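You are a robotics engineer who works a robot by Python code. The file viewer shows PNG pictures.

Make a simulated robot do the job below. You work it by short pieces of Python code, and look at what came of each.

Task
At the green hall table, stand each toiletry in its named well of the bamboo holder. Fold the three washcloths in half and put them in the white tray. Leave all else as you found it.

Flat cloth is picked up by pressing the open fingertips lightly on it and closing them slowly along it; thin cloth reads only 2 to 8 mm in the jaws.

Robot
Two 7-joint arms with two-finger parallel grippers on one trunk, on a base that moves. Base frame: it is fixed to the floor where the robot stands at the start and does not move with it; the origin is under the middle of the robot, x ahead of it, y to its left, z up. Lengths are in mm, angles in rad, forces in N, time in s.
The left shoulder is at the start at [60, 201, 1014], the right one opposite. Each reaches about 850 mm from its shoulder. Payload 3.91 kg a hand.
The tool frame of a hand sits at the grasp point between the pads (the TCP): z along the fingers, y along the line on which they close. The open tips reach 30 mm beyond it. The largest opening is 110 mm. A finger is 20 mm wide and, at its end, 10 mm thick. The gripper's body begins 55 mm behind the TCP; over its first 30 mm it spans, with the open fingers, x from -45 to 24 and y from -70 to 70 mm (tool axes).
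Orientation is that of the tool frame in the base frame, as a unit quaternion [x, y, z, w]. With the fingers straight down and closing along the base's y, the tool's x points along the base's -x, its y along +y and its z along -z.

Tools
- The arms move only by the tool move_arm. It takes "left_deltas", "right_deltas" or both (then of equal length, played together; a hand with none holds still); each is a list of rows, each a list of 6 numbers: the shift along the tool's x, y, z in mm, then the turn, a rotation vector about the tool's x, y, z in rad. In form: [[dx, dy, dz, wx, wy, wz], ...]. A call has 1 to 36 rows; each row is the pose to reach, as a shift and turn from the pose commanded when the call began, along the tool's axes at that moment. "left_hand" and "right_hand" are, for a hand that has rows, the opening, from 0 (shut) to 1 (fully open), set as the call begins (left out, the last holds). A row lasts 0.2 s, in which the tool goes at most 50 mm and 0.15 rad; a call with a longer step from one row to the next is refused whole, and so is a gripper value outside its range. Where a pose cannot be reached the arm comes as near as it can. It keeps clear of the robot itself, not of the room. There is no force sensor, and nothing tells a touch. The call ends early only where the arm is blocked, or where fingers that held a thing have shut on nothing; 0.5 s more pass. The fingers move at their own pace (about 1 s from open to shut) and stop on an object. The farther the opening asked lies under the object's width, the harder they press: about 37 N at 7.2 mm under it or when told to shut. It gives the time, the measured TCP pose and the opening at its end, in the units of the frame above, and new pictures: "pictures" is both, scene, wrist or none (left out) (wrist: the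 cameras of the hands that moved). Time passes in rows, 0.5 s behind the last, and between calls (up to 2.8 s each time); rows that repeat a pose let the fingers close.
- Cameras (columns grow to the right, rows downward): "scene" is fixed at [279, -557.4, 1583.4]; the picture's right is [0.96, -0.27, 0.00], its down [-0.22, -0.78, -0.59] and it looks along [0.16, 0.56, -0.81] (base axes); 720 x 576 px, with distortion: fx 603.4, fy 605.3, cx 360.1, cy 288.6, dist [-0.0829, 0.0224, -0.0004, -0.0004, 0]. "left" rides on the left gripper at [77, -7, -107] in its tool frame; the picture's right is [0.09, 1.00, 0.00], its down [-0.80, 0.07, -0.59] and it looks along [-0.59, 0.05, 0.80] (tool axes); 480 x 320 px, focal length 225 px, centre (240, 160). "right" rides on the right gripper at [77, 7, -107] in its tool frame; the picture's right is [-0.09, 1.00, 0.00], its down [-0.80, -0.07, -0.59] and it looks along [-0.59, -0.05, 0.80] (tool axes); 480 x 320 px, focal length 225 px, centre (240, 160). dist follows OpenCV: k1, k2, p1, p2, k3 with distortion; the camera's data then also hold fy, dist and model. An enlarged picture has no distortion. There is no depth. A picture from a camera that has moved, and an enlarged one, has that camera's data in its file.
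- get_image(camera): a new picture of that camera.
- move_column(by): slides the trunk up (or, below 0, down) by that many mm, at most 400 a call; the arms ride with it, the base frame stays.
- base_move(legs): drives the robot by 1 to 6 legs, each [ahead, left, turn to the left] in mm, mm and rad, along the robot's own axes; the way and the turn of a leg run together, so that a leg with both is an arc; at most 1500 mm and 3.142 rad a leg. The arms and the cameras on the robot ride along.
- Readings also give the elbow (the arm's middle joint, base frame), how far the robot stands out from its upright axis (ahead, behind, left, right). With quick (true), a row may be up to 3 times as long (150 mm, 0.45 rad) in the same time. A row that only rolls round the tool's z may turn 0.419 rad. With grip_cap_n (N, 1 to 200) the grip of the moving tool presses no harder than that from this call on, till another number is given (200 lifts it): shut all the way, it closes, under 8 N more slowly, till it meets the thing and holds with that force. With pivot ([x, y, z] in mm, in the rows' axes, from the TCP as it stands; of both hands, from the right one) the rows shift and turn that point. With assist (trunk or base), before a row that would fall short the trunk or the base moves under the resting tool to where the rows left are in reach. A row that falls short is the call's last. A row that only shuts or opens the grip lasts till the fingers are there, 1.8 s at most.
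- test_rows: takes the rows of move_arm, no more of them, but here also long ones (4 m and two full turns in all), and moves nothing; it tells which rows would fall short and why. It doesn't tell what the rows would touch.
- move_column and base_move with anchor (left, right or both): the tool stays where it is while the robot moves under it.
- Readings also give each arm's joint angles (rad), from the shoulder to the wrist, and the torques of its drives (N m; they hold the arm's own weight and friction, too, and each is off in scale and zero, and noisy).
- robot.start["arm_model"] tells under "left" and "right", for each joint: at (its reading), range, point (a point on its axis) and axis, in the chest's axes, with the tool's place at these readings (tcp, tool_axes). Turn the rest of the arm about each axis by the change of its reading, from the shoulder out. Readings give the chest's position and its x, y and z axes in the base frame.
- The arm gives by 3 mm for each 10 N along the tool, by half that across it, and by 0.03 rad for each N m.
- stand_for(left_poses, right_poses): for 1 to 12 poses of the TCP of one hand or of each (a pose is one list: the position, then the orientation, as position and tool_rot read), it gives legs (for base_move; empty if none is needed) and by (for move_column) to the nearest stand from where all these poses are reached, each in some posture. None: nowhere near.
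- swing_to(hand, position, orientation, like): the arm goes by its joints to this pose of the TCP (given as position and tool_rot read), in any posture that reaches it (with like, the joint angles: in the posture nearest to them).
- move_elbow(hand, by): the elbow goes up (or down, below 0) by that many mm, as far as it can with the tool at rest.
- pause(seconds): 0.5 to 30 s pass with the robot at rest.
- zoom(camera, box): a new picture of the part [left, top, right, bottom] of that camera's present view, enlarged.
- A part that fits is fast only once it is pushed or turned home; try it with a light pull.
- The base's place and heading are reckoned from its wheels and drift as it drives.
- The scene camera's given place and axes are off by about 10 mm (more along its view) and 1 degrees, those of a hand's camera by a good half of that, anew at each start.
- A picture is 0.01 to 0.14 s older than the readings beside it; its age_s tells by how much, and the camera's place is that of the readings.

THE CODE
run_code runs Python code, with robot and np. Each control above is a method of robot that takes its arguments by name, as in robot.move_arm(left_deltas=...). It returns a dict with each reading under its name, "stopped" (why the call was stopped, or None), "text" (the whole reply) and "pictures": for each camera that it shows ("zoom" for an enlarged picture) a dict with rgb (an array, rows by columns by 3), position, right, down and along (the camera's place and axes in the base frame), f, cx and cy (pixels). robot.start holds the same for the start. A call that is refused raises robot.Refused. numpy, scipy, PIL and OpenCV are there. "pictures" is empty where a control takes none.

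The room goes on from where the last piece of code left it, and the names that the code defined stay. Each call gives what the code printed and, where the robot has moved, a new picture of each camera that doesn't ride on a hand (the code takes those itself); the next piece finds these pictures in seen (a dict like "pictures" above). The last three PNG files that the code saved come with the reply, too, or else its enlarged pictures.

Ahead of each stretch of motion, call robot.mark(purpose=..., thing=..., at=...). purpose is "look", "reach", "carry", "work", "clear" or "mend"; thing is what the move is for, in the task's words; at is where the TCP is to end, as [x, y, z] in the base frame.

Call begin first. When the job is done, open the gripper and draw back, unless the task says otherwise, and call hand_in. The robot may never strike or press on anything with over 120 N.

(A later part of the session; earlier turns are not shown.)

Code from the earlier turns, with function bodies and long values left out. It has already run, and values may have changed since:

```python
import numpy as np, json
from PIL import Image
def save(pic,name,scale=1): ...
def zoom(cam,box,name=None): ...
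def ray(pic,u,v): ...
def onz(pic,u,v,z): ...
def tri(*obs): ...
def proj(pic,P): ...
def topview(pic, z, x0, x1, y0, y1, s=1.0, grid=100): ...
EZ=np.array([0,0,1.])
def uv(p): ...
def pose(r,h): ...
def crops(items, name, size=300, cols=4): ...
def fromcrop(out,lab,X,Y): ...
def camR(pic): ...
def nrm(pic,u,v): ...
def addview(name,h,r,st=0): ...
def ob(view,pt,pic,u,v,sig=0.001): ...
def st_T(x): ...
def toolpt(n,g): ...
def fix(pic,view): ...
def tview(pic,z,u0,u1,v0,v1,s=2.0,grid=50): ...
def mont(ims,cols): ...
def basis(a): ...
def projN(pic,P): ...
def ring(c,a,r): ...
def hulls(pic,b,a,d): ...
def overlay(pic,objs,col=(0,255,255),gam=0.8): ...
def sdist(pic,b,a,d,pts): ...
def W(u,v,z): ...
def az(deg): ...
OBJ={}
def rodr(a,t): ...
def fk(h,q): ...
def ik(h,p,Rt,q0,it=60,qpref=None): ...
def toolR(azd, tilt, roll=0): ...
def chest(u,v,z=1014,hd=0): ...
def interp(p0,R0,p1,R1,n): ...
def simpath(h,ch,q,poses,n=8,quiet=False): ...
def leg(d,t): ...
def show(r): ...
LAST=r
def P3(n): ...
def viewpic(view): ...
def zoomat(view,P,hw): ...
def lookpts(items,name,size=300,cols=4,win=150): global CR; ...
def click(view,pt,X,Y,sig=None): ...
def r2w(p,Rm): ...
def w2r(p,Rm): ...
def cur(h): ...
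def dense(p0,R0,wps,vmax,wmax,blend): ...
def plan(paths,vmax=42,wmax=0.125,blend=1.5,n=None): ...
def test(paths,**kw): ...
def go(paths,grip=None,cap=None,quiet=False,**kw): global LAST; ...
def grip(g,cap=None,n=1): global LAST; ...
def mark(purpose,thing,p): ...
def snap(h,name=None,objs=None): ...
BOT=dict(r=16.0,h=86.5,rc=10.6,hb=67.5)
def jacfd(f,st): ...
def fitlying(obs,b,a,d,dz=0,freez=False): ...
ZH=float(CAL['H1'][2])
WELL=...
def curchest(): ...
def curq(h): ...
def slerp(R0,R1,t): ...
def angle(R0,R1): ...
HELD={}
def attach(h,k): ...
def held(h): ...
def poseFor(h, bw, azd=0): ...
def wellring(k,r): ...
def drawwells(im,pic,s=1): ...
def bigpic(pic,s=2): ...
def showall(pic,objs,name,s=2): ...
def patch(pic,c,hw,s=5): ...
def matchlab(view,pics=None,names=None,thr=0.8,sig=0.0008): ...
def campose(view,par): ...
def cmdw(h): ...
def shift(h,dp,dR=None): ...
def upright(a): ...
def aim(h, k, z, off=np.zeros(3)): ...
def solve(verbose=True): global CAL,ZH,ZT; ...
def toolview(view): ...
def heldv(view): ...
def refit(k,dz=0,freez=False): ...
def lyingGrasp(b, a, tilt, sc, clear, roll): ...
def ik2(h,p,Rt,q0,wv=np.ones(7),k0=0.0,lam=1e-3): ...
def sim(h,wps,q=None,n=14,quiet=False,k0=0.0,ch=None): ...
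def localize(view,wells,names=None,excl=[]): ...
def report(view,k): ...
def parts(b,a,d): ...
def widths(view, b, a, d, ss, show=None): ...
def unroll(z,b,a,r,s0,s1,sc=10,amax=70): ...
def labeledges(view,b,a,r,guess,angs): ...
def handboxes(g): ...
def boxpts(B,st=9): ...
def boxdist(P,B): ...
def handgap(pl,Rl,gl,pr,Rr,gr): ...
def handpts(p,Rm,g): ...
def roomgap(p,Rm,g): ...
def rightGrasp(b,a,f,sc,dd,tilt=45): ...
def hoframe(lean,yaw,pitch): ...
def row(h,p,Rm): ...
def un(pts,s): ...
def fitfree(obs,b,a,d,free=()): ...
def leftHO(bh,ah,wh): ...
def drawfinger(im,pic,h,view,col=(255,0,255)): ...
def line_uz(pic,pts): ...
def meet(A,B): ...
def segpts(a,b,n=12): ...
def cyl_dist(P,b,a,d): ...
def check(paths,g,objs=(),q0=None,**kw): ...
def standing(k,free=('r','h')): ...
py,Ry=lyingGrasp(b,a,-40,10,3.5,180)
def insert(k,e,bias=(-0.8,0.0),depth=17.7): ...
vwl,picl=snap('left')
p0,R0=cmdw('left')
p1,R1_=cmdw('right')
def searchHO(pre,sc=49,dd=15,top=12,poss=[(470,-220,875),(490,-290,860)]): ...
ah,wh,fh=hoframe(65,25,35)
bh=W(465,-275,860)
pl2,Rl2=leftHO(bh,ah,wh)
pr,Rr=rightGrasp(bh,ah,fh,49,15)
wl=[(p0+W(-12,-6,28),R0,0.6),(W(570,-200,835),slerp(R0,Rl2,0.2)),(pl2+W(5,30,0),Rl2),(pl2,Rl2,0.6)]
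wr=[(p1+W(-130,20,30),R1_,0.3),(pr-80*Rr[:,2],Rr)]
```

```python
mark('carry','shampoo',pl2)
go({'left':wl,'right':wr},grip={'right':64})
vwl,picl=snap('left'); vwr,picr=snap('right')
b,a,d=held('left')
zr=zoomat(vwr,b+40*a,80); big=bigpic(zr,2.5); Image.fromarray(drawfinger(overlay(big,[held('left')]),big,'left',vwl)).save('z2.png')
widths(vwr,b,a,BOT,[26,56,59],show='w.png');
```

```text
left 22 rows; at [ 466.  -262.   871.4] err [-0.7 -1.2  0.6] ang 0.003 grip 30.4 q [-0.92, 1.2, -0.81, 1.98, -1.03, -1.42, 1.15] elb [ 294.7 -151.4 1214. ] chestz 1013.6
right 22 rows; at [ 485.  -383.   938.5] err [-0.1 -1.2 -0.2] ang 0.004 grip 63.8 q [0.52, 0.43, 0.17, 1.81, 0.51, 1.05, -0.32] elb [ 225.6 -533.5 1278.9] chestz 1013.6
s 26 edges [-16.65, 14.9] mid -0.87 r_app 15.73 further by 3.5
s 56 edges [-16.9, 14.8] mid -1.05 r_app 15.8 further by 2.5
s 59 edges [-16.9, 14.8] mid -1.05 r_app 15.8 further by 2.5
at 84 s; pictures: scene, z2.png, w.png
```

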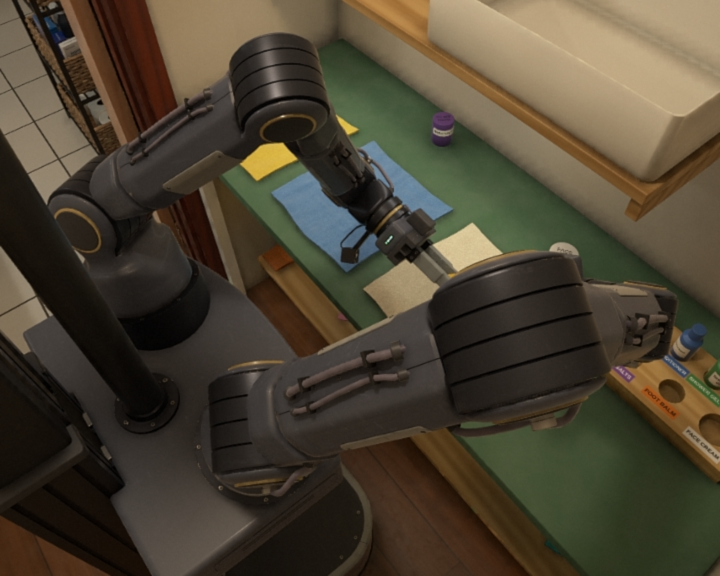

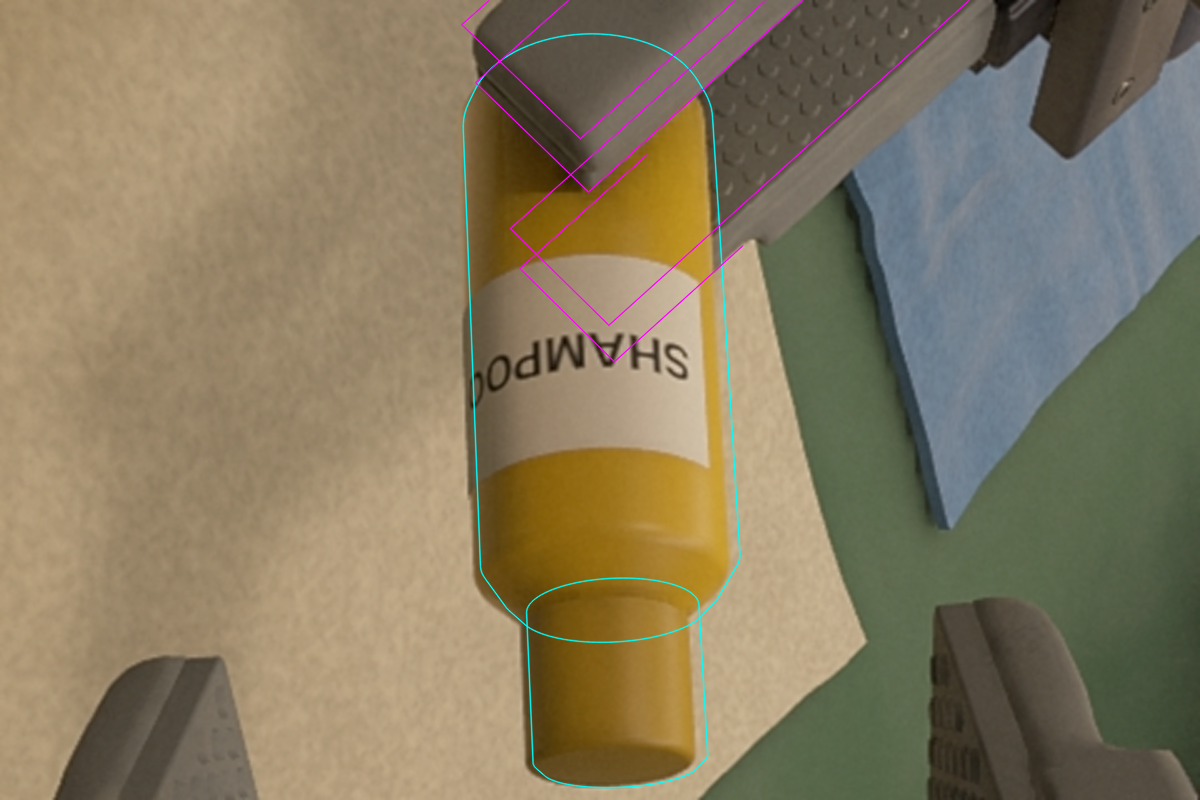

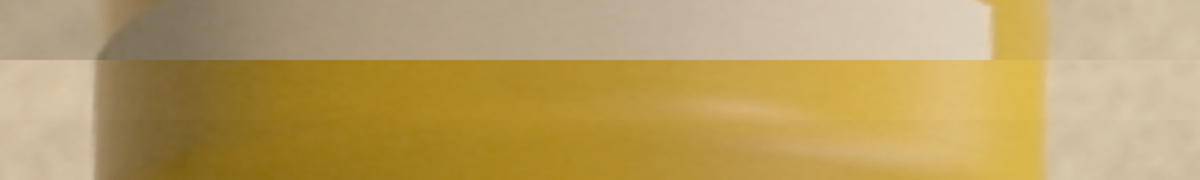

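```python
def nudgeHeld(h,dw):
    p,Rm=cur(h); bt,at,d=HELD[h]; HELD[h]=(bt+Rm.T@dw,at,d)
nudgeHeld('left',-1.0*wh)
def receive(k,sc,dd,op,tilt=45):
    b,a,d=held('left'); f=fh-a*(fh@a); f/=np.linalg.norm(f); pr,Rr=rightGrasp(b,a,f,sc,dd,tilt)
    corr=cmdw('right')[0]-cur('right')[0]
    mark('reach',k,pr); go({'right':[(pr+corr*0.7,Rr)]},vmax=20,grip={'right':op})
    p,Rm=cur('right'); b,a,d=held('left'); c=Rm.T@(b+sc*a-p); print('crossing in right hand',c)
    return abs(c[1])<2.5 and LAST['stopped'] is None
if receive('shampoo',49,15,58):
    grip({'right':0},cap=14)
vwl,picl=snap('left'); vwr,picr=snap('right'); b,a,d=held('left')
zr=zoomat(vwr,b+35*a,110); big=bigpic(zr,2.5); Image.fromarray(drawfinger(overlay(big,[held('left')]),big,'left',vwl)).save('z2.png')
zl=zoomat(vwl,b+35*a,100); big=bigpic(zl,2); Image.fromarray(drawfinger(overlay(big,[held('left')]),big,'right',vwr)).save('z1.png')
```

```text
right 6 rows; at [ 491.7 -322.8  886.1] err [-0.5 -0.4 -0.5] ang 0.002 grip 57.8 q [0.44, 0.56, 0.18, 1.88, 0.58, 0.83, -0.38] elb [ 269.5 -531.7 1256. ] chestz 1013.3
crossing in right hand [-0.5  0.2 14.4]
right grip 31.2 at [ 492.2 -323.7  886.6] stopped None
at 89 s; pictures: scene, z2.png, z1.png
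```

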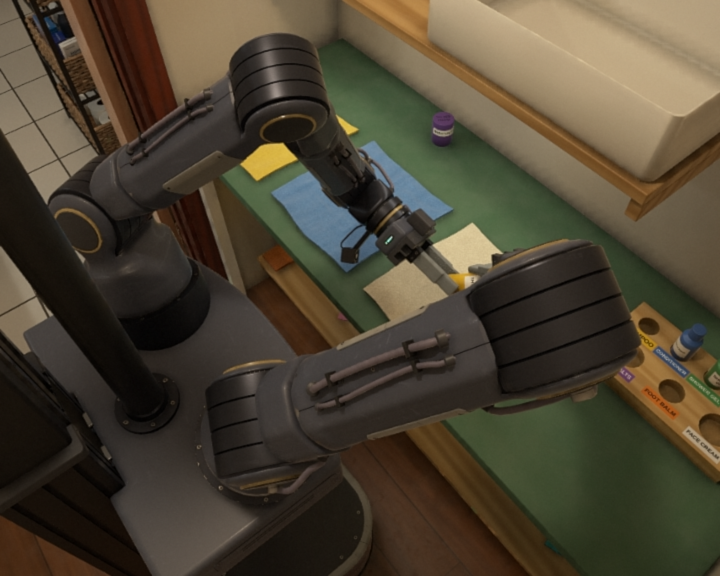

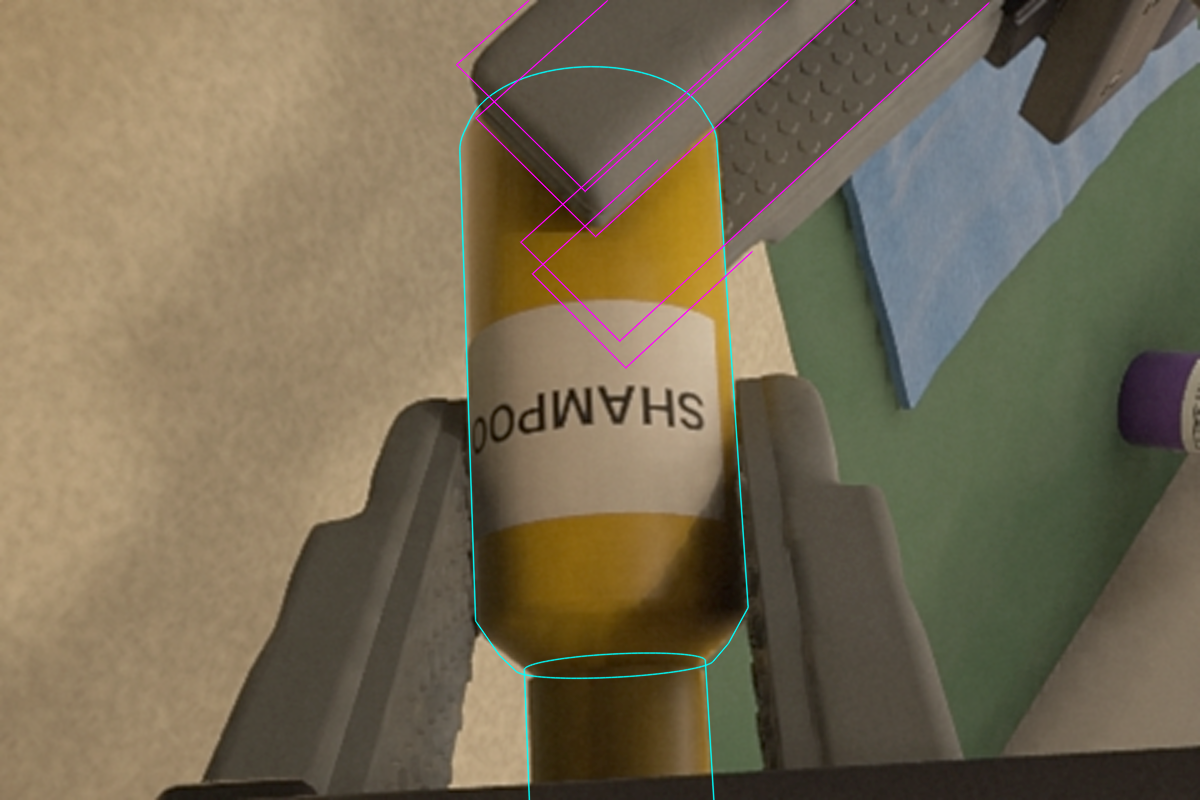

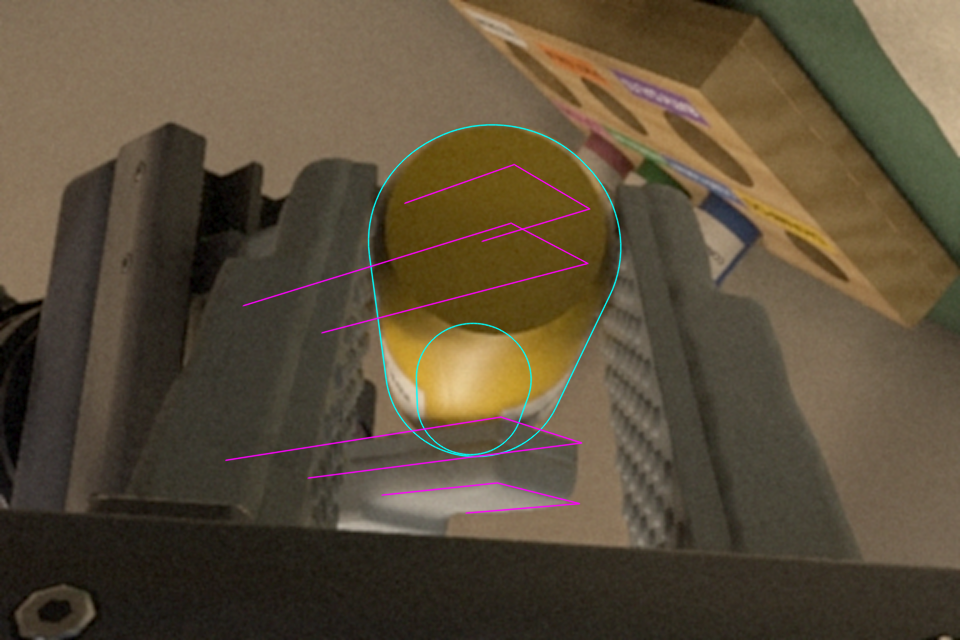

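```python
OBJ['yellow']=held('left'); attach('right','yellow')
b,a,d=OBJ['orange']; a0=a*[1,1,0]; a0/=np.linalg.norm(a0)
po_,Ro=lyingGrasp(b-0.7*EZ,a0,-40,13,9,180); print(uv(po_),uv(Ro[:,2]).round(2),uv(Ro[:,0]).round(2))
p0,R0=cmdw('left'); p1,R1_=cmdw('right')
ph,Rq=poseFor('right',W(*WELL['yellow'],ZH+6)+W(-0.5,0.8,0))
wl=[(p0-50*R0[:,2],R0,0.7),(W(470,150,865),slerp(R0,Ro,0.6)),(po_-55*Ro[:,2]+W(0,-30,5),Ro),(po_-55*Ro[:,2],Ro,0.6)]
wr=[(p1+30*ah,R1_,0.35),(ph+W(-110,0,30),Rq),(ph+W(-12,0,8),Rq,0.6),(ph,Rq,0.3)]
check({'left':wl,'right':wr},{'left':64,'right':32},objs=['orange','cream','blue']); test({'left':wl+[(po_,Ro)],'right':wr});
```

```text
in hand [34.9  0.  50.1] [-0.707, 0.0, -0.707]
[506.6 414.3 789. ] [ 0.1  0.6 -0.8] [-0.1 -0.8 -0.6]
25 rows {'l.ikerr': (0, 24), 'l.mg': (0.25, 10), 'l.table': (51, 24), 'l.shelf': (37, 23), 'l.armshelf': (74, 23), 'l.armz': (124, 0), 'l.walls': (93, 24), 'l.orange': (34, 24), 'l.cream': (182, 0), 'l.blue': (342, 0), 'r.ikerr': (0, 24), 'r.mg': (0.71, 15), 'r.table': (69, 24), 'r.shelf': (30, 24), 'r.armshelf': (46, 24), 'r.armz': (173, 24), 'r.walls': (112, 24), 'r.orange': (705, 0), 'r.cream': (128, 24), 'r.blue': (14, 23), 'hands': (35, 0), 'arms': (199, 0)}
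left end q [-0.0, 0.8, -0.7, 1.67, -1.09, 0.45, 1.95] elb [ 341.7  123.9 1236. ]
right end q [0.29, 0.77, -0.03, 1.54, 0.29, -0.02, -0.73] elb [ 332.7 -506.3 1217.1]
26 rows: every row is in reach
at 89 s; pictures: scene
```

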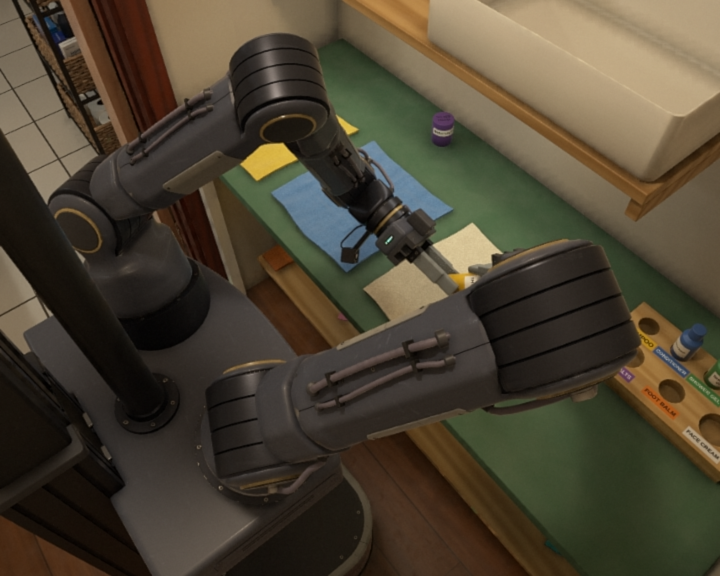

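```python
mark('clear','shampoo',wl[0][0])
grip({'left':64}); del HELD['left']
mark('carry','shampoo',ph-24*EZ)
go({'left':wl,'right':wr})
vw,pic=snap('right')
localize(vw,['yellow','orange','purple'],excl=[held('right'),OBJ['blue']])
e,a=report(vw,'yellow'); b=heldv(vw)[0]
widths(vw,b,a,BOT,[9,13,17,21,59])
showall(zoomat(vw,b+20*EZ,110),[heldv(vw),OBJ['blue']],'z1.png',2.5)
vwl,picl=snap('left'); showall(zoomat(vwl,OBJ['orange'][0]+20*OBJ['orange'][1],90),[OBJ['orange']],'l.png');
```

```text
left grip 64.2 at [ 465.9 -262.1  871.5] stopped None
left 25 rows; at [501.9 378.3 831.6] err [ 0.  -1.   0.5] ang 0.003 grip 64.2 q [-0.03, 0.8, -0.74, 1.68, -1.06, 0.43, 1.94] elb [ 341.2  115.6 1237. ] chestz 1013.1
right 25 rows; at [ 694.7 -502.1  848.5] err [-0.2 -0.1  0.4] ang 0.004 grip 30.8 q [0.3, 0.77, -0.02, 1.54, 0.28, -0.02, -0.72] elb [ 328.8 -510.3 1219. ] chestz 1013.1
R31 [('sh0', -0.2, -0.6, 0.96), ('sh1', -0.3, -0.5, 0.96), ('sh2', -0.3, -0.3, 0.98), ('co0', -0.4, -0.3, 0.98), ('co1', -0.4, -0.1, 0.95), ('co2', -0.5, 0.0, 0.95), ('sg0', -0.6, 0.1, 0.94)]
edges 33 labels 7 corr [-0.4  0.4  0.4] [ 0.8 -1.4 -0.9] rms 0.33
bottom rel. well [-1.   1.2  6.7] axis [0.002, 0.0, 1.0]
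s 9 edges [-15.7, 15.65] mid -0.02 r_app 15.58 further by 3.8
s 13 edges [-15.75, 15.65] mid -0.05 r_app 15.61 further by 3.6
s 17 edges [-15.75, 15.7] mid -0.02 r_app 15.63 further by 3.4
s 21 edges [-15.75, 15.7] mid -0.02 r_app 15.63 further by 3.4
s 59 edges [-15.75, 16.95] mid 0.6 r_app 16.24 further by -2.1
at 96 s; pictures: scene, z1.png, l.png
```

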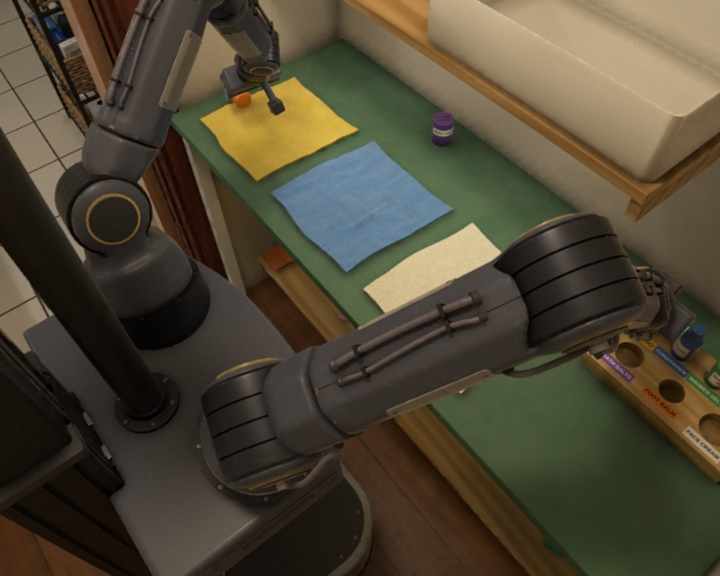

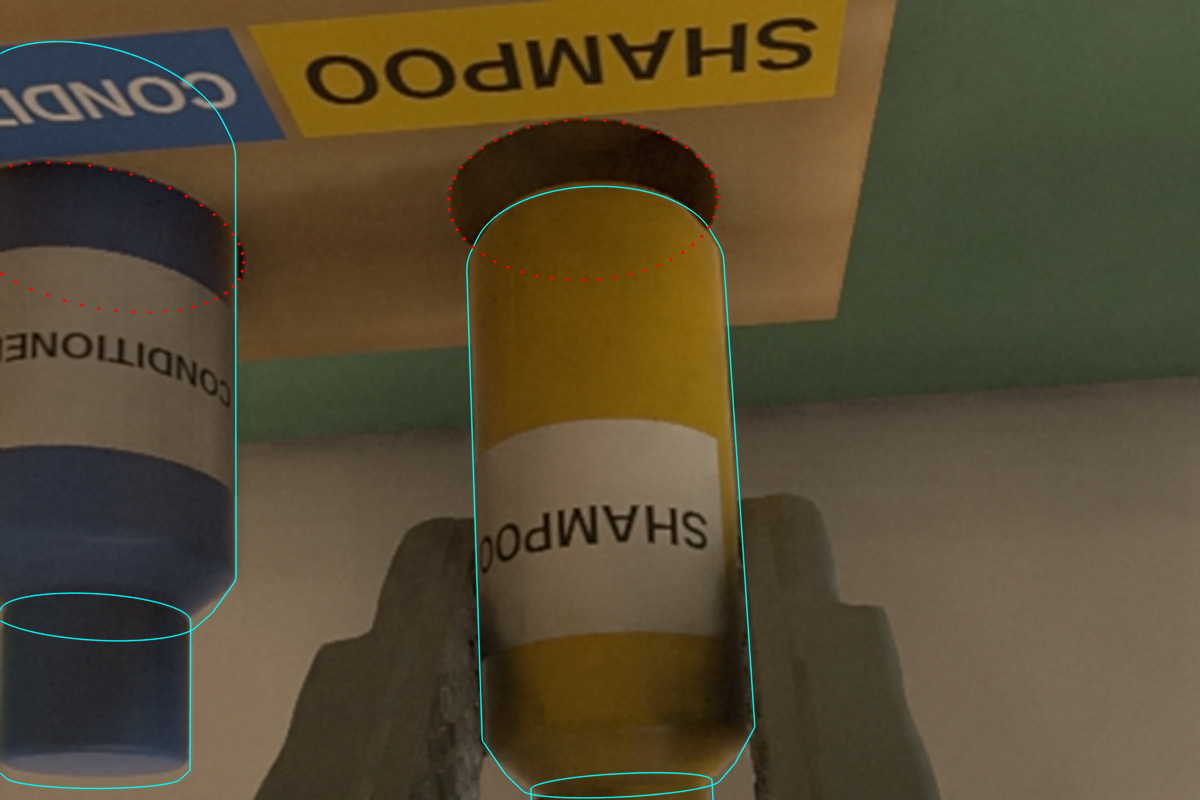

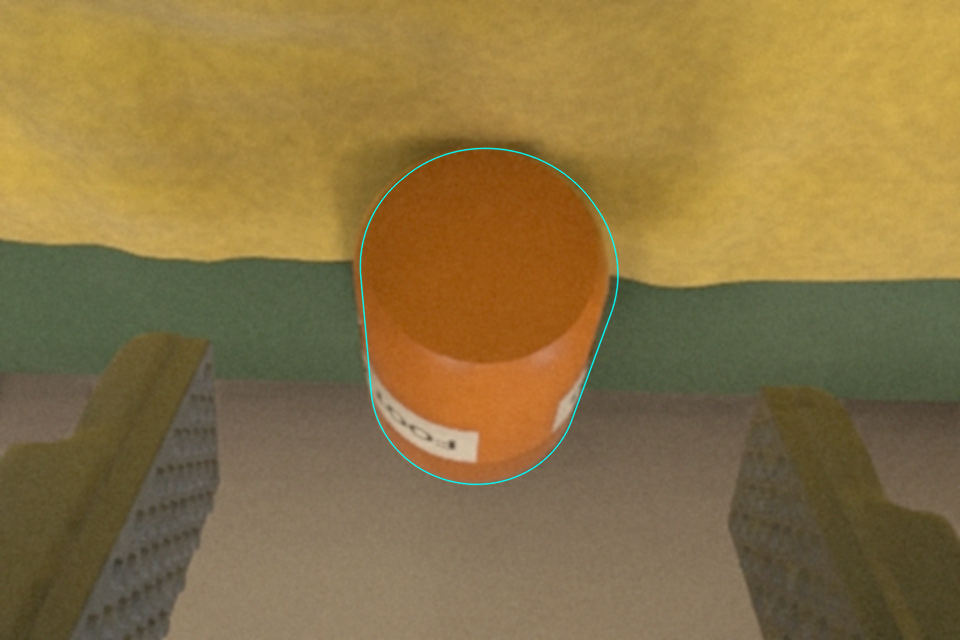

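```python
ok=insert('yellow',e,bias=(-1.0,0.1)); print(ok)
vw,pic=snap('right')
localize(vw,['yellow','orange','purple'],excl=[held('right'),OBJ['blue']])
e,a=report(vw,'yellow'); showall(zoomat(vw,heldv(vw)[0]+30*EZ,110),[heldv(vw),OBJ['blue']],'z1.png',2);
```

```text
right 3 rows; at [ 694.6 -502.7  837.7] err [-0.2  0.3 -0.5] ang 0.004 grip 30.8 q [0.32, 0.79, -0.0, 1.54, 0.26, -0.04, -0.73] elb [ 332.3 -515.  1211. ] chestz 1013.2
resist -0.9
right 4 rows; at [ 694.9 -502.7  823.8] err [0.1 0.3 0.1] ang 0.004 grip 30.8 q [0.35, 0.82, 0.02, 1.54, 0.25, -0.06, -0.74] elb [ 336.7 -520.  1201. ] chestz 1013.2
resist -0.3
True
R33 [('sh0', -0.3, -0.6, 0.97), ('sh1', -0.4, -0.5, 0.96), ('sh2', -0.5, -0.3, 0.97), ('co0', -0.5, -0.2, 0.97), ('co1', -0.6, -0.1, 0.94), ('co2', -0.7, 0.1, 0.89), ('sg0', -0.8, 0.2, 0.96)]
edges 35 labels 7 corr [-0.4  0.4  0.4] [-3.6  3.4 -2.9] rms 0.44
bottom rel. well [ -1.1   0.7 -18. ] axis [0.007, -0.001, 1.0]
at 98 s; pictures: scene, z1.png
```

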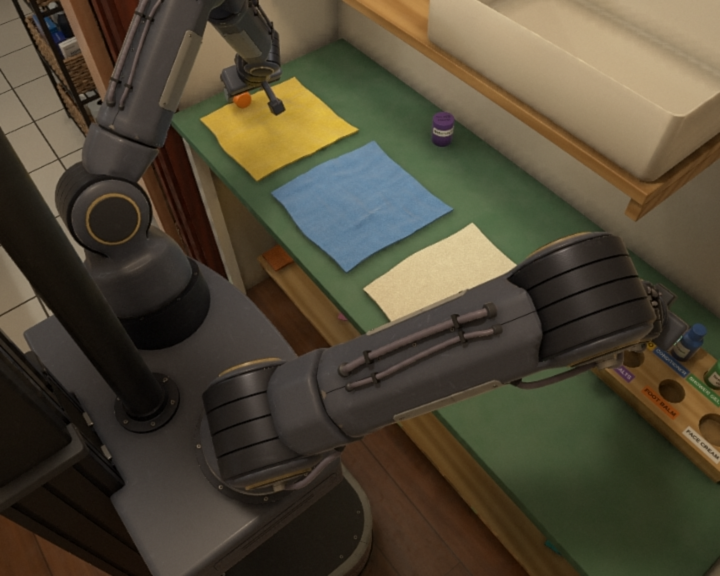

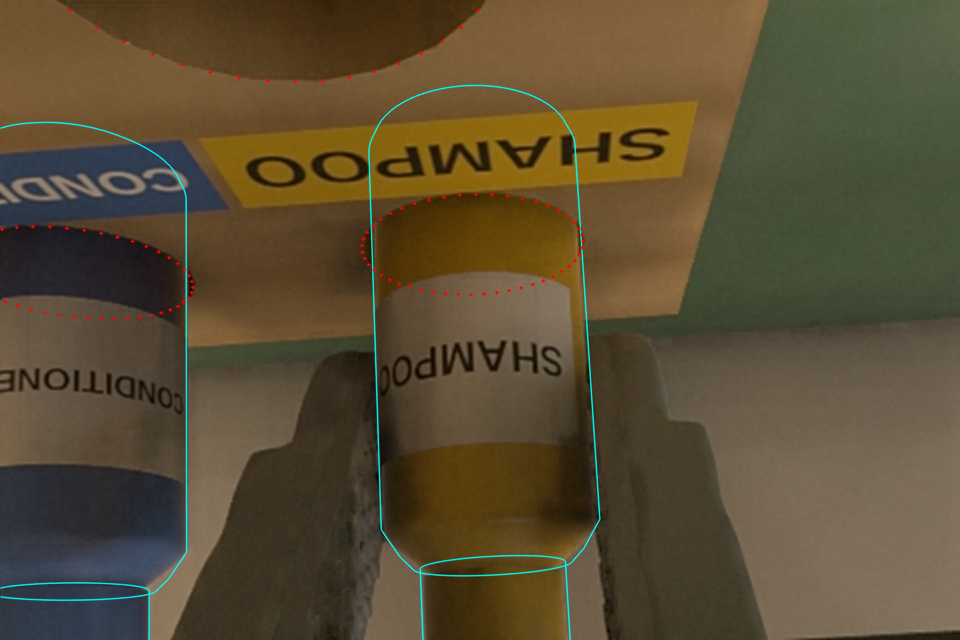

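```python
p1,R1_=cmdw('right')
mark('clear','shampoo',p1-70*R1_[:,2])
grip({'right':44}); del HELD['right']; OBJ['yellow']=(W(*WELL['yellow'],ZH-18),EZ,BOT)
po_=po_+W(0.8,0.8,0)
mark('reach','foot balm',po_)
go({'right':[(p1-70*R1_[:,2],R1_)],'left':[(po_,Ro)]},vmax=18)
grip({'left':0},cap=16)
attach('left','orange')
vwl,picl=snap('left'); showall(zoomat(vwl,OBJ['orange'][0]+20*OBJ['orange'][1],90),[held('left')],'l.png')
p0,R0=cmdw('left'); p1,R1_=cmdw('right')
for cfg in [(65,25,35),(70,35,30),(75,30,40)]:
    ah,wh,fh=hoframe(*cfg); bh=W(465,-275,860)
    pl2,Rl2=leftHO(bh,ah,wh); pr,Rr=rightGrasp(bh,ah,fh,38,19)
    wl=[(p0+W(0,-14,32),R0,0.6),(W(480,130,860),slerp(R0,Rl2,0.45)),(pl2+W(5,35,0),Rl2),(pl2,Rl2,0.6)]
    wr=[(p1+W(-110,10,30),R1_,0.3),(pr-70*Rr[:,2],Rr)]
    print(cfg,angle(R0,Rl2)); check({'left':wl,'right':wr},{'left':38,'right':68},objs=['cream','yellow','blue'])
    print('gap',handgap(pl2,Rl2,38,pr,Rr,64),handgap(pl2,Rl2,64,pr,Rr,38))
```

```text
right grip 43.6 at [ 694.4 -502.9  824.1] stopped None
right 6 rows; at [ 645.3 -502.8  873. ] err [-0.1  0.2 -0.2] ang 0.004 grip 43.6 q [0.35, 0.61, 0.03, 1.74, 0.24, -0.06, -0.73] elb [ 287.3 -519.5 1250. ] chestz 1013.2
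left 6 rows; at [507.8 414.1 789.4] err [ 0.4 -1.   0.4] ang 0.003 grip 64.2 q [0.1, 0.92, -0.72, 1.57, -1.05, 0.35, 1.94] elb [ 366.9  136.5 1197. ] chestz 1013.2
left grip 36.8 at [507.2 414.  789.9] stopped None
in hand [ 9.9  0.  13.2] [-0.727, 0.0, 0.686]
(65, 25, 35) 141.4511365975946
25 rows {'l.ikerr': (0, 24), 'l.mg': (0.28, 14), 'l.table': (16, 0), 'l.shelf': (45, 1), 'l.armshelf': (79, 1), 'l.armz': (113, 24), 'l.walls': (63, 0), 'l.cream': (185, 24), 'l.yellow': (284, 24), 'l.blue': (332, 24), 'r.ikerr': (0, 24), 'r.mg': (0.54, 11), 'r.table': (95, 0), 'r.shelf': (48, 0), 'r.armshelf': (63, 0), 'r.armz': (192, 0), 'r.walls': (164, 0), 'r.cream': (127, 0), 'r.yellow': (34, 0), 'r.blue': (25, 0), 'hands': (60, 24), 'arms': (193, 24)}
left end q [-0.91, 1.23, -0.8, 1.99, -0.95, -1.46, 1.13] elb [ 298.3 -153.  1205.8]
right end q [0.54, 0.43, 0.2, 1.85, 0.51, 1.01, -0.33] elb [ 229.7 -532.5 1276. ]
gap 26.17983807414049 27.042097553157753
(70, 35, 30) 133.80409267096397
24 rows {'l.ikerr': (0, 23), 'l.mg': (0.25, 14), 'l.table': (16, 0), 'l.shelf': (45, 1), 'l.armshelf': (79, 1), 'l.armz': (132, 23), 'l.walls': (63, 0), 'l.cream': (186, 23), 'l.yellow': (287, 23), 'l.blue': (336, 23), 'r.ikerr': (0, 23), 'r.mg': (0.54, 10), 'r.table': (95, 0), 'r.shelf': (49, 0), 'r.armshelf': (63, 0), 'r.armz': (192, 0), 'r.walls': (150, 21), 'r.cream': (127, 0), 'r.yellow': (34, 0), 'r.blue': (25, 0), 'hands': (60, 23), 'arms': (146, 23)}
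left end q [-1.11, 1.28, -0.93, 2.08, -0.78, -1.39, 1.2] elb [ 248.4 -194.6 1203.7]
right end q [0.68, 0.57, 0.35, 1.73, 0.45, 1.12, -0.41] elb [ 249.7 -563.5 1241.3]
gap 26.179838074140417 27.042097553157635
(75, 30, 40) 138.968261609108
24 rows {'l.ikerr': (0, 23), 'l.mg': (0.33, 13), 'l.table': (17, 0), 'l.shelf': (45, 1), 'l.armshelf': (79, 1), 'l.armz': (133, 0), 'l.walls': (63, 0), 'l.cream': (185, 23), 'l.yellow': (285, 23), 'l.blue': (333, 23), 'r.ikerr': (0, 23), 'r.mg': (0.54, 10), 'r.table': (95, 0), 'r.shelf': (48, 19), 'r.armshelf': (63, 0), 'r.armz': (192, 0), 'r.walls': (149, 21), 'r.cream': (127, 0), 'r.yellow': (35, 0), 'r.blue': (25, 0), 'hands': (60, 23), 'arms': (223, 23)}
left end q [-0.85, 1.11, -0.71, 1.94, -1.15, -1.26, 1.28] elb [ 304.1 -117.8 1230.7]
right end q [0.51, 0.53, 0.13, 1.75, 0.54, 1.13, -0.25] elb [ 256.4 -536.5 1258.8]
gap 26.179838074140513 27.042097553157756
at 103 s; pictures: scene, l.png
```

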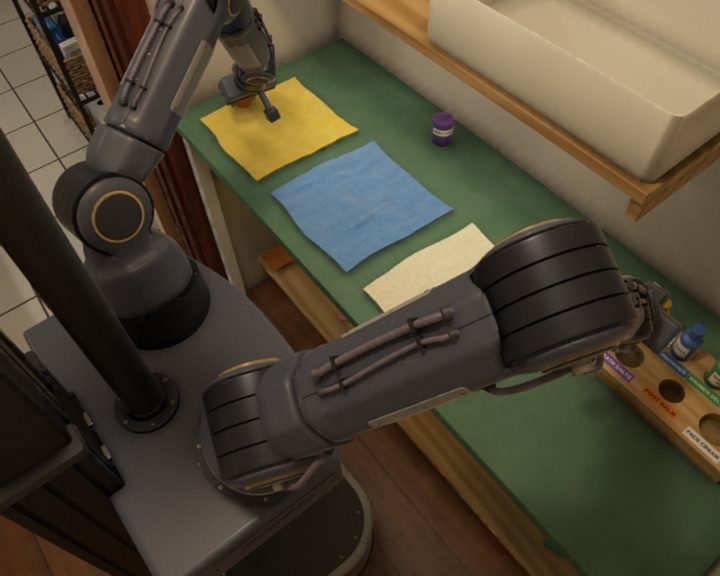

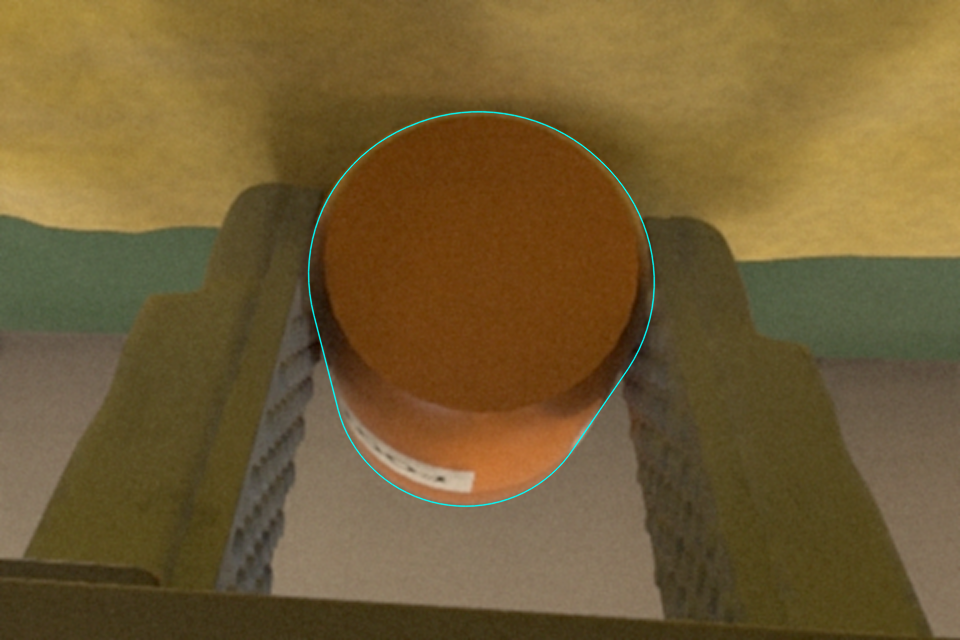

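```python
mark('carry','foot balm',pl2)
go({'left':wl,'right':wr},grip={'right':68})
vwl,picl=snap('left'); vwr,picr=snap('right')
b,a,d=held('left')
zr=zoomat(vwr,b+22*a,70); big=bigpic(zr,2.5); Image.fromarray(drawfinger(overlay(big,[held('left')]),big,'left',vwl)).save('z2.png')
widths(vwr,b,a,d,[20,26,40,44],show='w.png');
```

```text
left 24 rows; at [ 470.1 -266.   872.5] err [-0.4 -1.1  0.8] ang 0.003 grip 36.8 q [-0.83, 1.09, -0.68, 1.95, -1.17, -1.23, 1.27] elb [ 305.1 -112.5 1236. ] chestz 1013.0
right 24 rows; at [ 486.6 -376.   920. ] err [ 0.1 -0.8 -0.5] ang 0.001 grip 67.6 q [0.49, 0.52, 0.11, 1.75, 0.55, 1.14, -0.26] elb [ 254.2 -537.4 1261. ] chestz 1013.0
s 20 edges [-19.24, 18.66] mid -0.29 r_app 18.86 further by 1.9
s 26 edges [-19.69, 17.96] mid -0.87 r_app 18.74 further by 3.2
s 40 edges [-19.24, 18.51] mid -0.37 r_app 18.79 further by 2.7
s 44 edges [-19.19, 18.51] mid -0.34 r_app 18.76 further by 2.9
at 109 s; pictures: scene, z2.png, w.png
```

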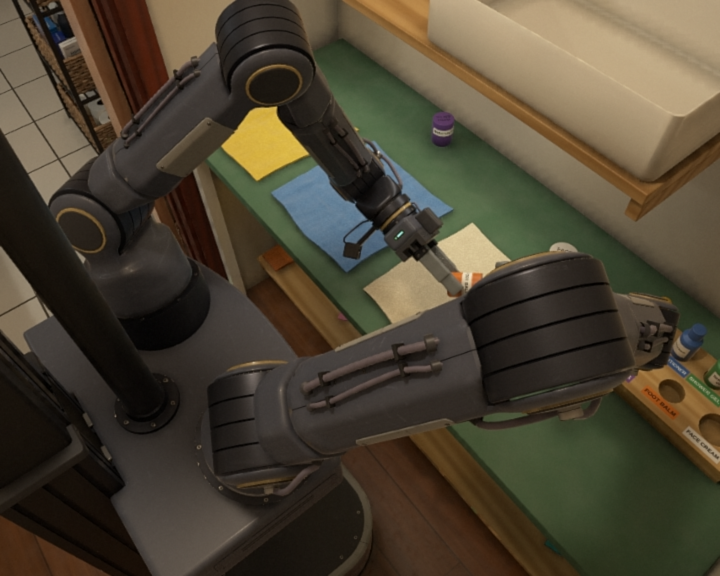

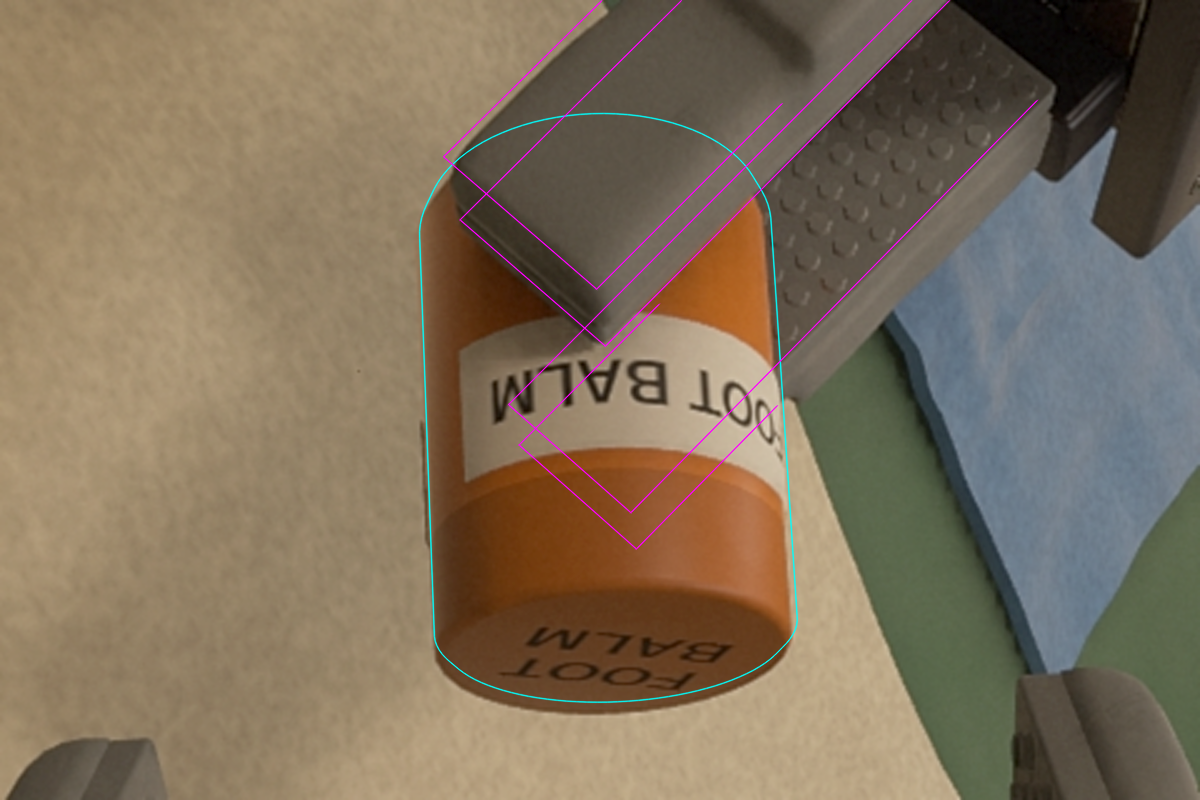

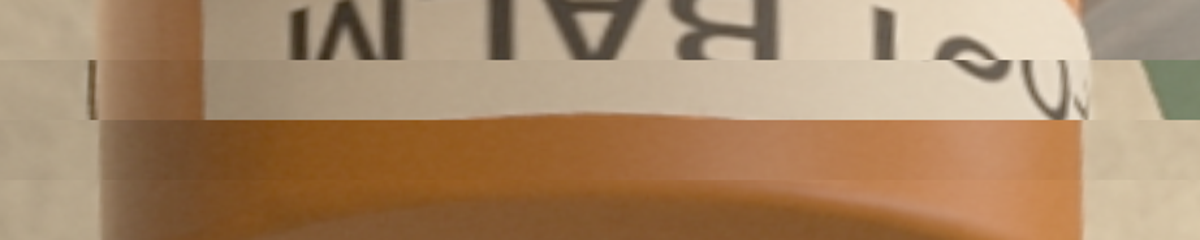

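```python
nudgeHeld('left',-0.35*wh); HELD['left'][2]['h']=50.3; HELD['left'][2]['r']=19.0
if receive('foot balm',39,19,64):
    grip({'right':0},cap=14)
vwl,picl=snap('left'); vwr,picr=snap('right'); b,a,d=held('left')
zr=zoomat(vwr,b+25*a,100); big=bigpic(zr,2.5); Image.fromarray(drawfinger(overlay(big,[held('left')]),big,'left',vwl)).save('z2.png')
zl=zoomat(vwl,b+25*a,100); big=bigpic(zl,2); Image.fromarray(drawfinger(overlay(big,[held('left')]),big,'right',vwr)).save('z1.png')
OBJ['orange']=held('left'); attach('right','orange')
p0,R0=cmdw('left'); p1,R1_=cmdw('right')
RCL=toolR(-90,0,0); RCR=toolR(90,0,0); print(uv(RCL[:,0]),uv(RCR[:,0]))
ph,Rq=poseFor('right',W(*WELL['orange'],ZH+6)+W(-0.7,0.8,0))
wl=[(p0-50*R0[:,2],R0,0.7),(W(470,260,880),RCL)]
wr=[(p1+30*ah,R1_,0.35),(ph+W(-70,10,35),Rq),(ph+W(-10,0,8),Rq,0.6),(ph,Rq,0.3)]
check({'left':wl,'right':wr},{'left':64,'right':38},objs=['yellow','cream','blue']); test({'left':wl,'right':wr});
```

```text
right 5 rows; at [ 488.2 -321.2  879.1] err [-0.1 -0.8 -0.7] ang 0.002 grip 63.6 q [0.44, 0.63, 0.15, 1.83, 0.61, 0.94, -0.3] elb [ 284.5 -534.5 1242. ] chestz 1013.0
crossing in right hand [-0.2  0.4 18.9]
right grip 37.0 at [ 488.2 -321.2  879.8] stopped None
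in hand [27.   0.  47.1] [-0.709, 0.0, -0.705]
[-0.  1.  0.] [-0. -1.  0.]
19 rows {'l.ikerr': (0, 18), 'l.mg': (0.49, 18), 'l.table': (77, 0), 'l.shelf': (18, 11), 'l.armshelf': (42, 13), 'l.armz': (136, 0), 'l.walls': (143, 18), 'l.yellow': (287, 0), 'l.cream': (178, 0), 'l.blue': (337, 0), 'r.ikerr': (0, 18), 'r.mg': (0.75, 13), 'r.table': (62, 18), 'r.shelf': (55, 4), 'r.armshelf': (69, 2), 'r.armz': (164, 18), 'r.walls': (118, 15), 'r.yellow': (67, 18), 'r.cream': (162, 5), 'r.blue': (38, 18), 'hands': (30, 0), 'arms': (231, 0)}
left end q [-0.39, 0.92, -1.4, 1.68, -2.37, -1.05, 0.46] elb [ 350.6   17.  1239.9]
right end q [0.8, 0.69, 0.34, 1.65, 0.44, 0.0, -1.2] elb [ 256.7 -594.7 1205.1]
19 rows: every row is in reach
at 113 s; pictures: scene, z2.png, z1.png
```

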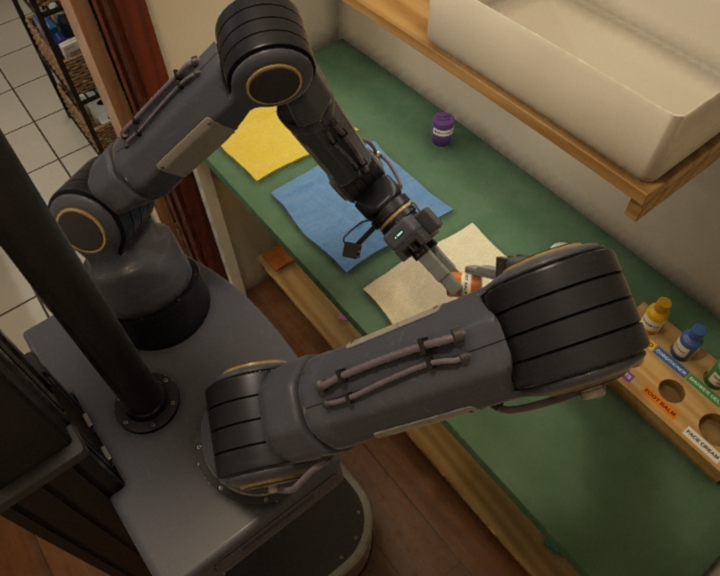

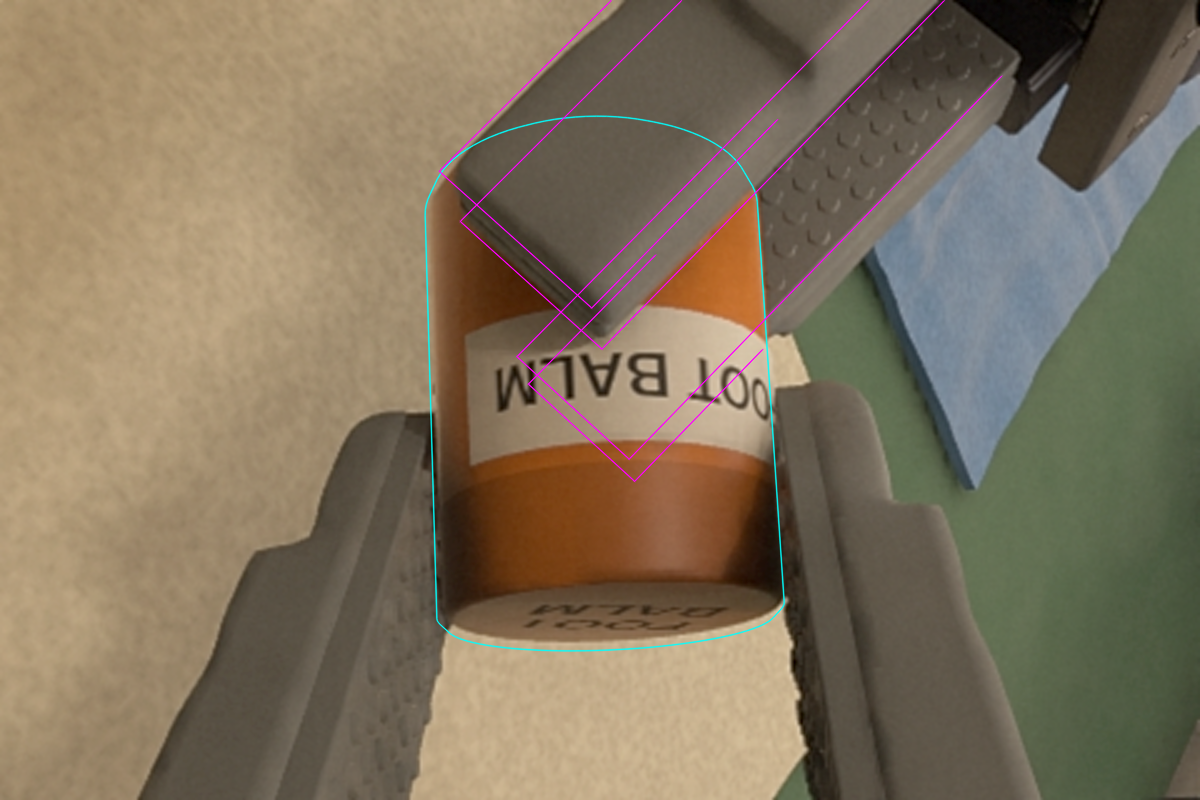

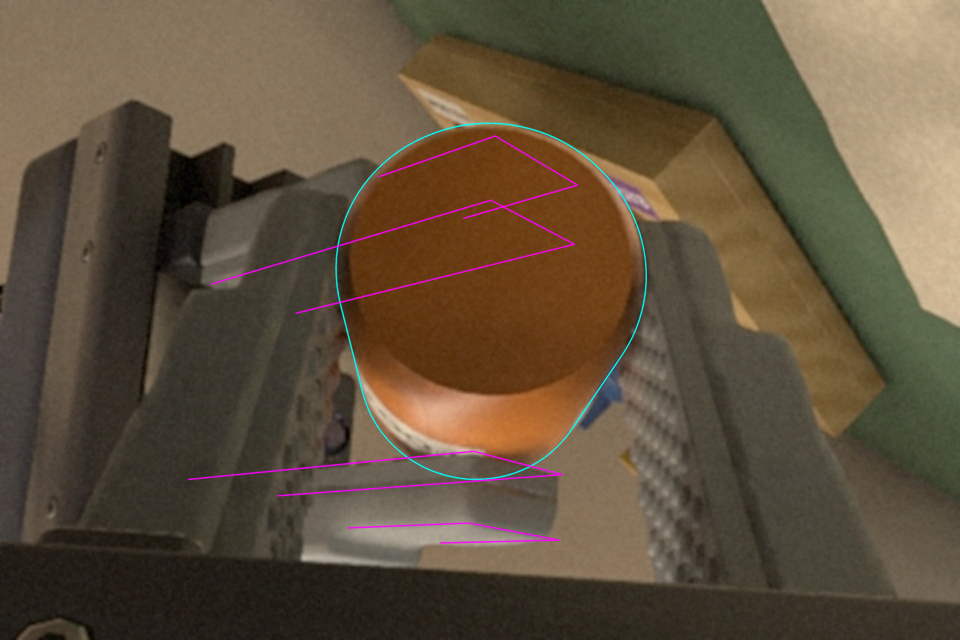

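```python
def jpath(h,qa,qb,n=10):
    c,Rc=curchest(); out=[]
    for t in np.linspace(0,1,n+1)[1:]:
        p,Rm,_,_=fk(h,qa+(qb-qa)*t); out.append((c+Rc@p,Rc@Rm))
    return out
def ikw(h,p,Rm,q0,ch=None):
    c,Rc=ch or curchest(); q=np.array(q0,float); p0,R0,_,_=fk(h,q); p0=c+Rc@p0; R0=Rc@R0
    for pp_,Rr_ in interp(p0,R0,p,Rm,8): q,e,P=ik2(h,Rc.T@(pp_-c),Rc.T@Rr_,q)
    return q
qa=sim('left',[(p0-50*R0[:,2],R0)],quiet=True)[-1][0]
pS=W(440,250,880); qb=ikw('left',pS,RCL,[0.4,0.6,-0.05,1.5,-0.3,1.0,-2.0]); print(qb.round(2).tolist())
J=jpath('left',qa,qb,8); print([uv(p).round().tolist() for p,_ in J])
# keep the joint path's turns but a straight, low line for the TCP
pa=p0-50*R0[:,2]
wl=[(pa,R0,0.9)]+[(pa+(pS-pa)*(i+1)/8,Rm) for i,(p,Rm) in enumerate(J)]; wl[-1]=(pS,RCL)
check({'left':wl,'right':wr},{'left':64,'right':38},objs=['yellow','cream','blue'],wmax=0.14); test({'left':wl,'right':wr},wmax=0.14);
```

```text
[0.36, 0.38, -0.12, 1.8, -0.36, 0.84, -1.83]
[[531.0, -168.0, 881.0], [582.0, -96.0, 871.0], [608.0, -14.0, 863.0], [608.0, 68.0, 855.0], [584.0, 141.0, 851.0], [543.0, 198.0, 852.0], [493.0, 233.0, 861.0], [440.0, 250.0, 880.0]]
21 rows {'l.ikerr': (0, 20), 'l.mg': (0.18, 10), 'l.table': (80, 0), 'l.shelf': (79, 20), 'l.armshelf': (83, 20), 'l.armz': (139, 0), 'l.walls': (153, 20), 'l.yellow': (292, 0), 'l.cream': (181, 0), 'l.blue': (342, 0), 'r.ikerr': (0, 20), 'r.mg': (0.75, 14), 'r.table': (62, 20), 'r.shelf': (55, 5), 'r.armshelf': (69, 3), 'r.armz': (164, 20), 'r.walls': (118, 16), 'r.yellow': (67, 20), 'r.cream': (162, 5), 'r.blue': (38, 20), 'hands': (31, 0), 'arms': (208, 11)}
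left end q [-0.46, 0.97, -1.51, 1.8, -2.27, -1.06, 0.34] elb [ 350.3   -7.5 1236.3]
right end q [0.8, 0.69, 0.34, 1.65, 0.44, 0.0, -1.2] elb [ 256.7 -594.7 1205.1]
21 rows: every row is in reach
at 113 s; pictures: scene
```

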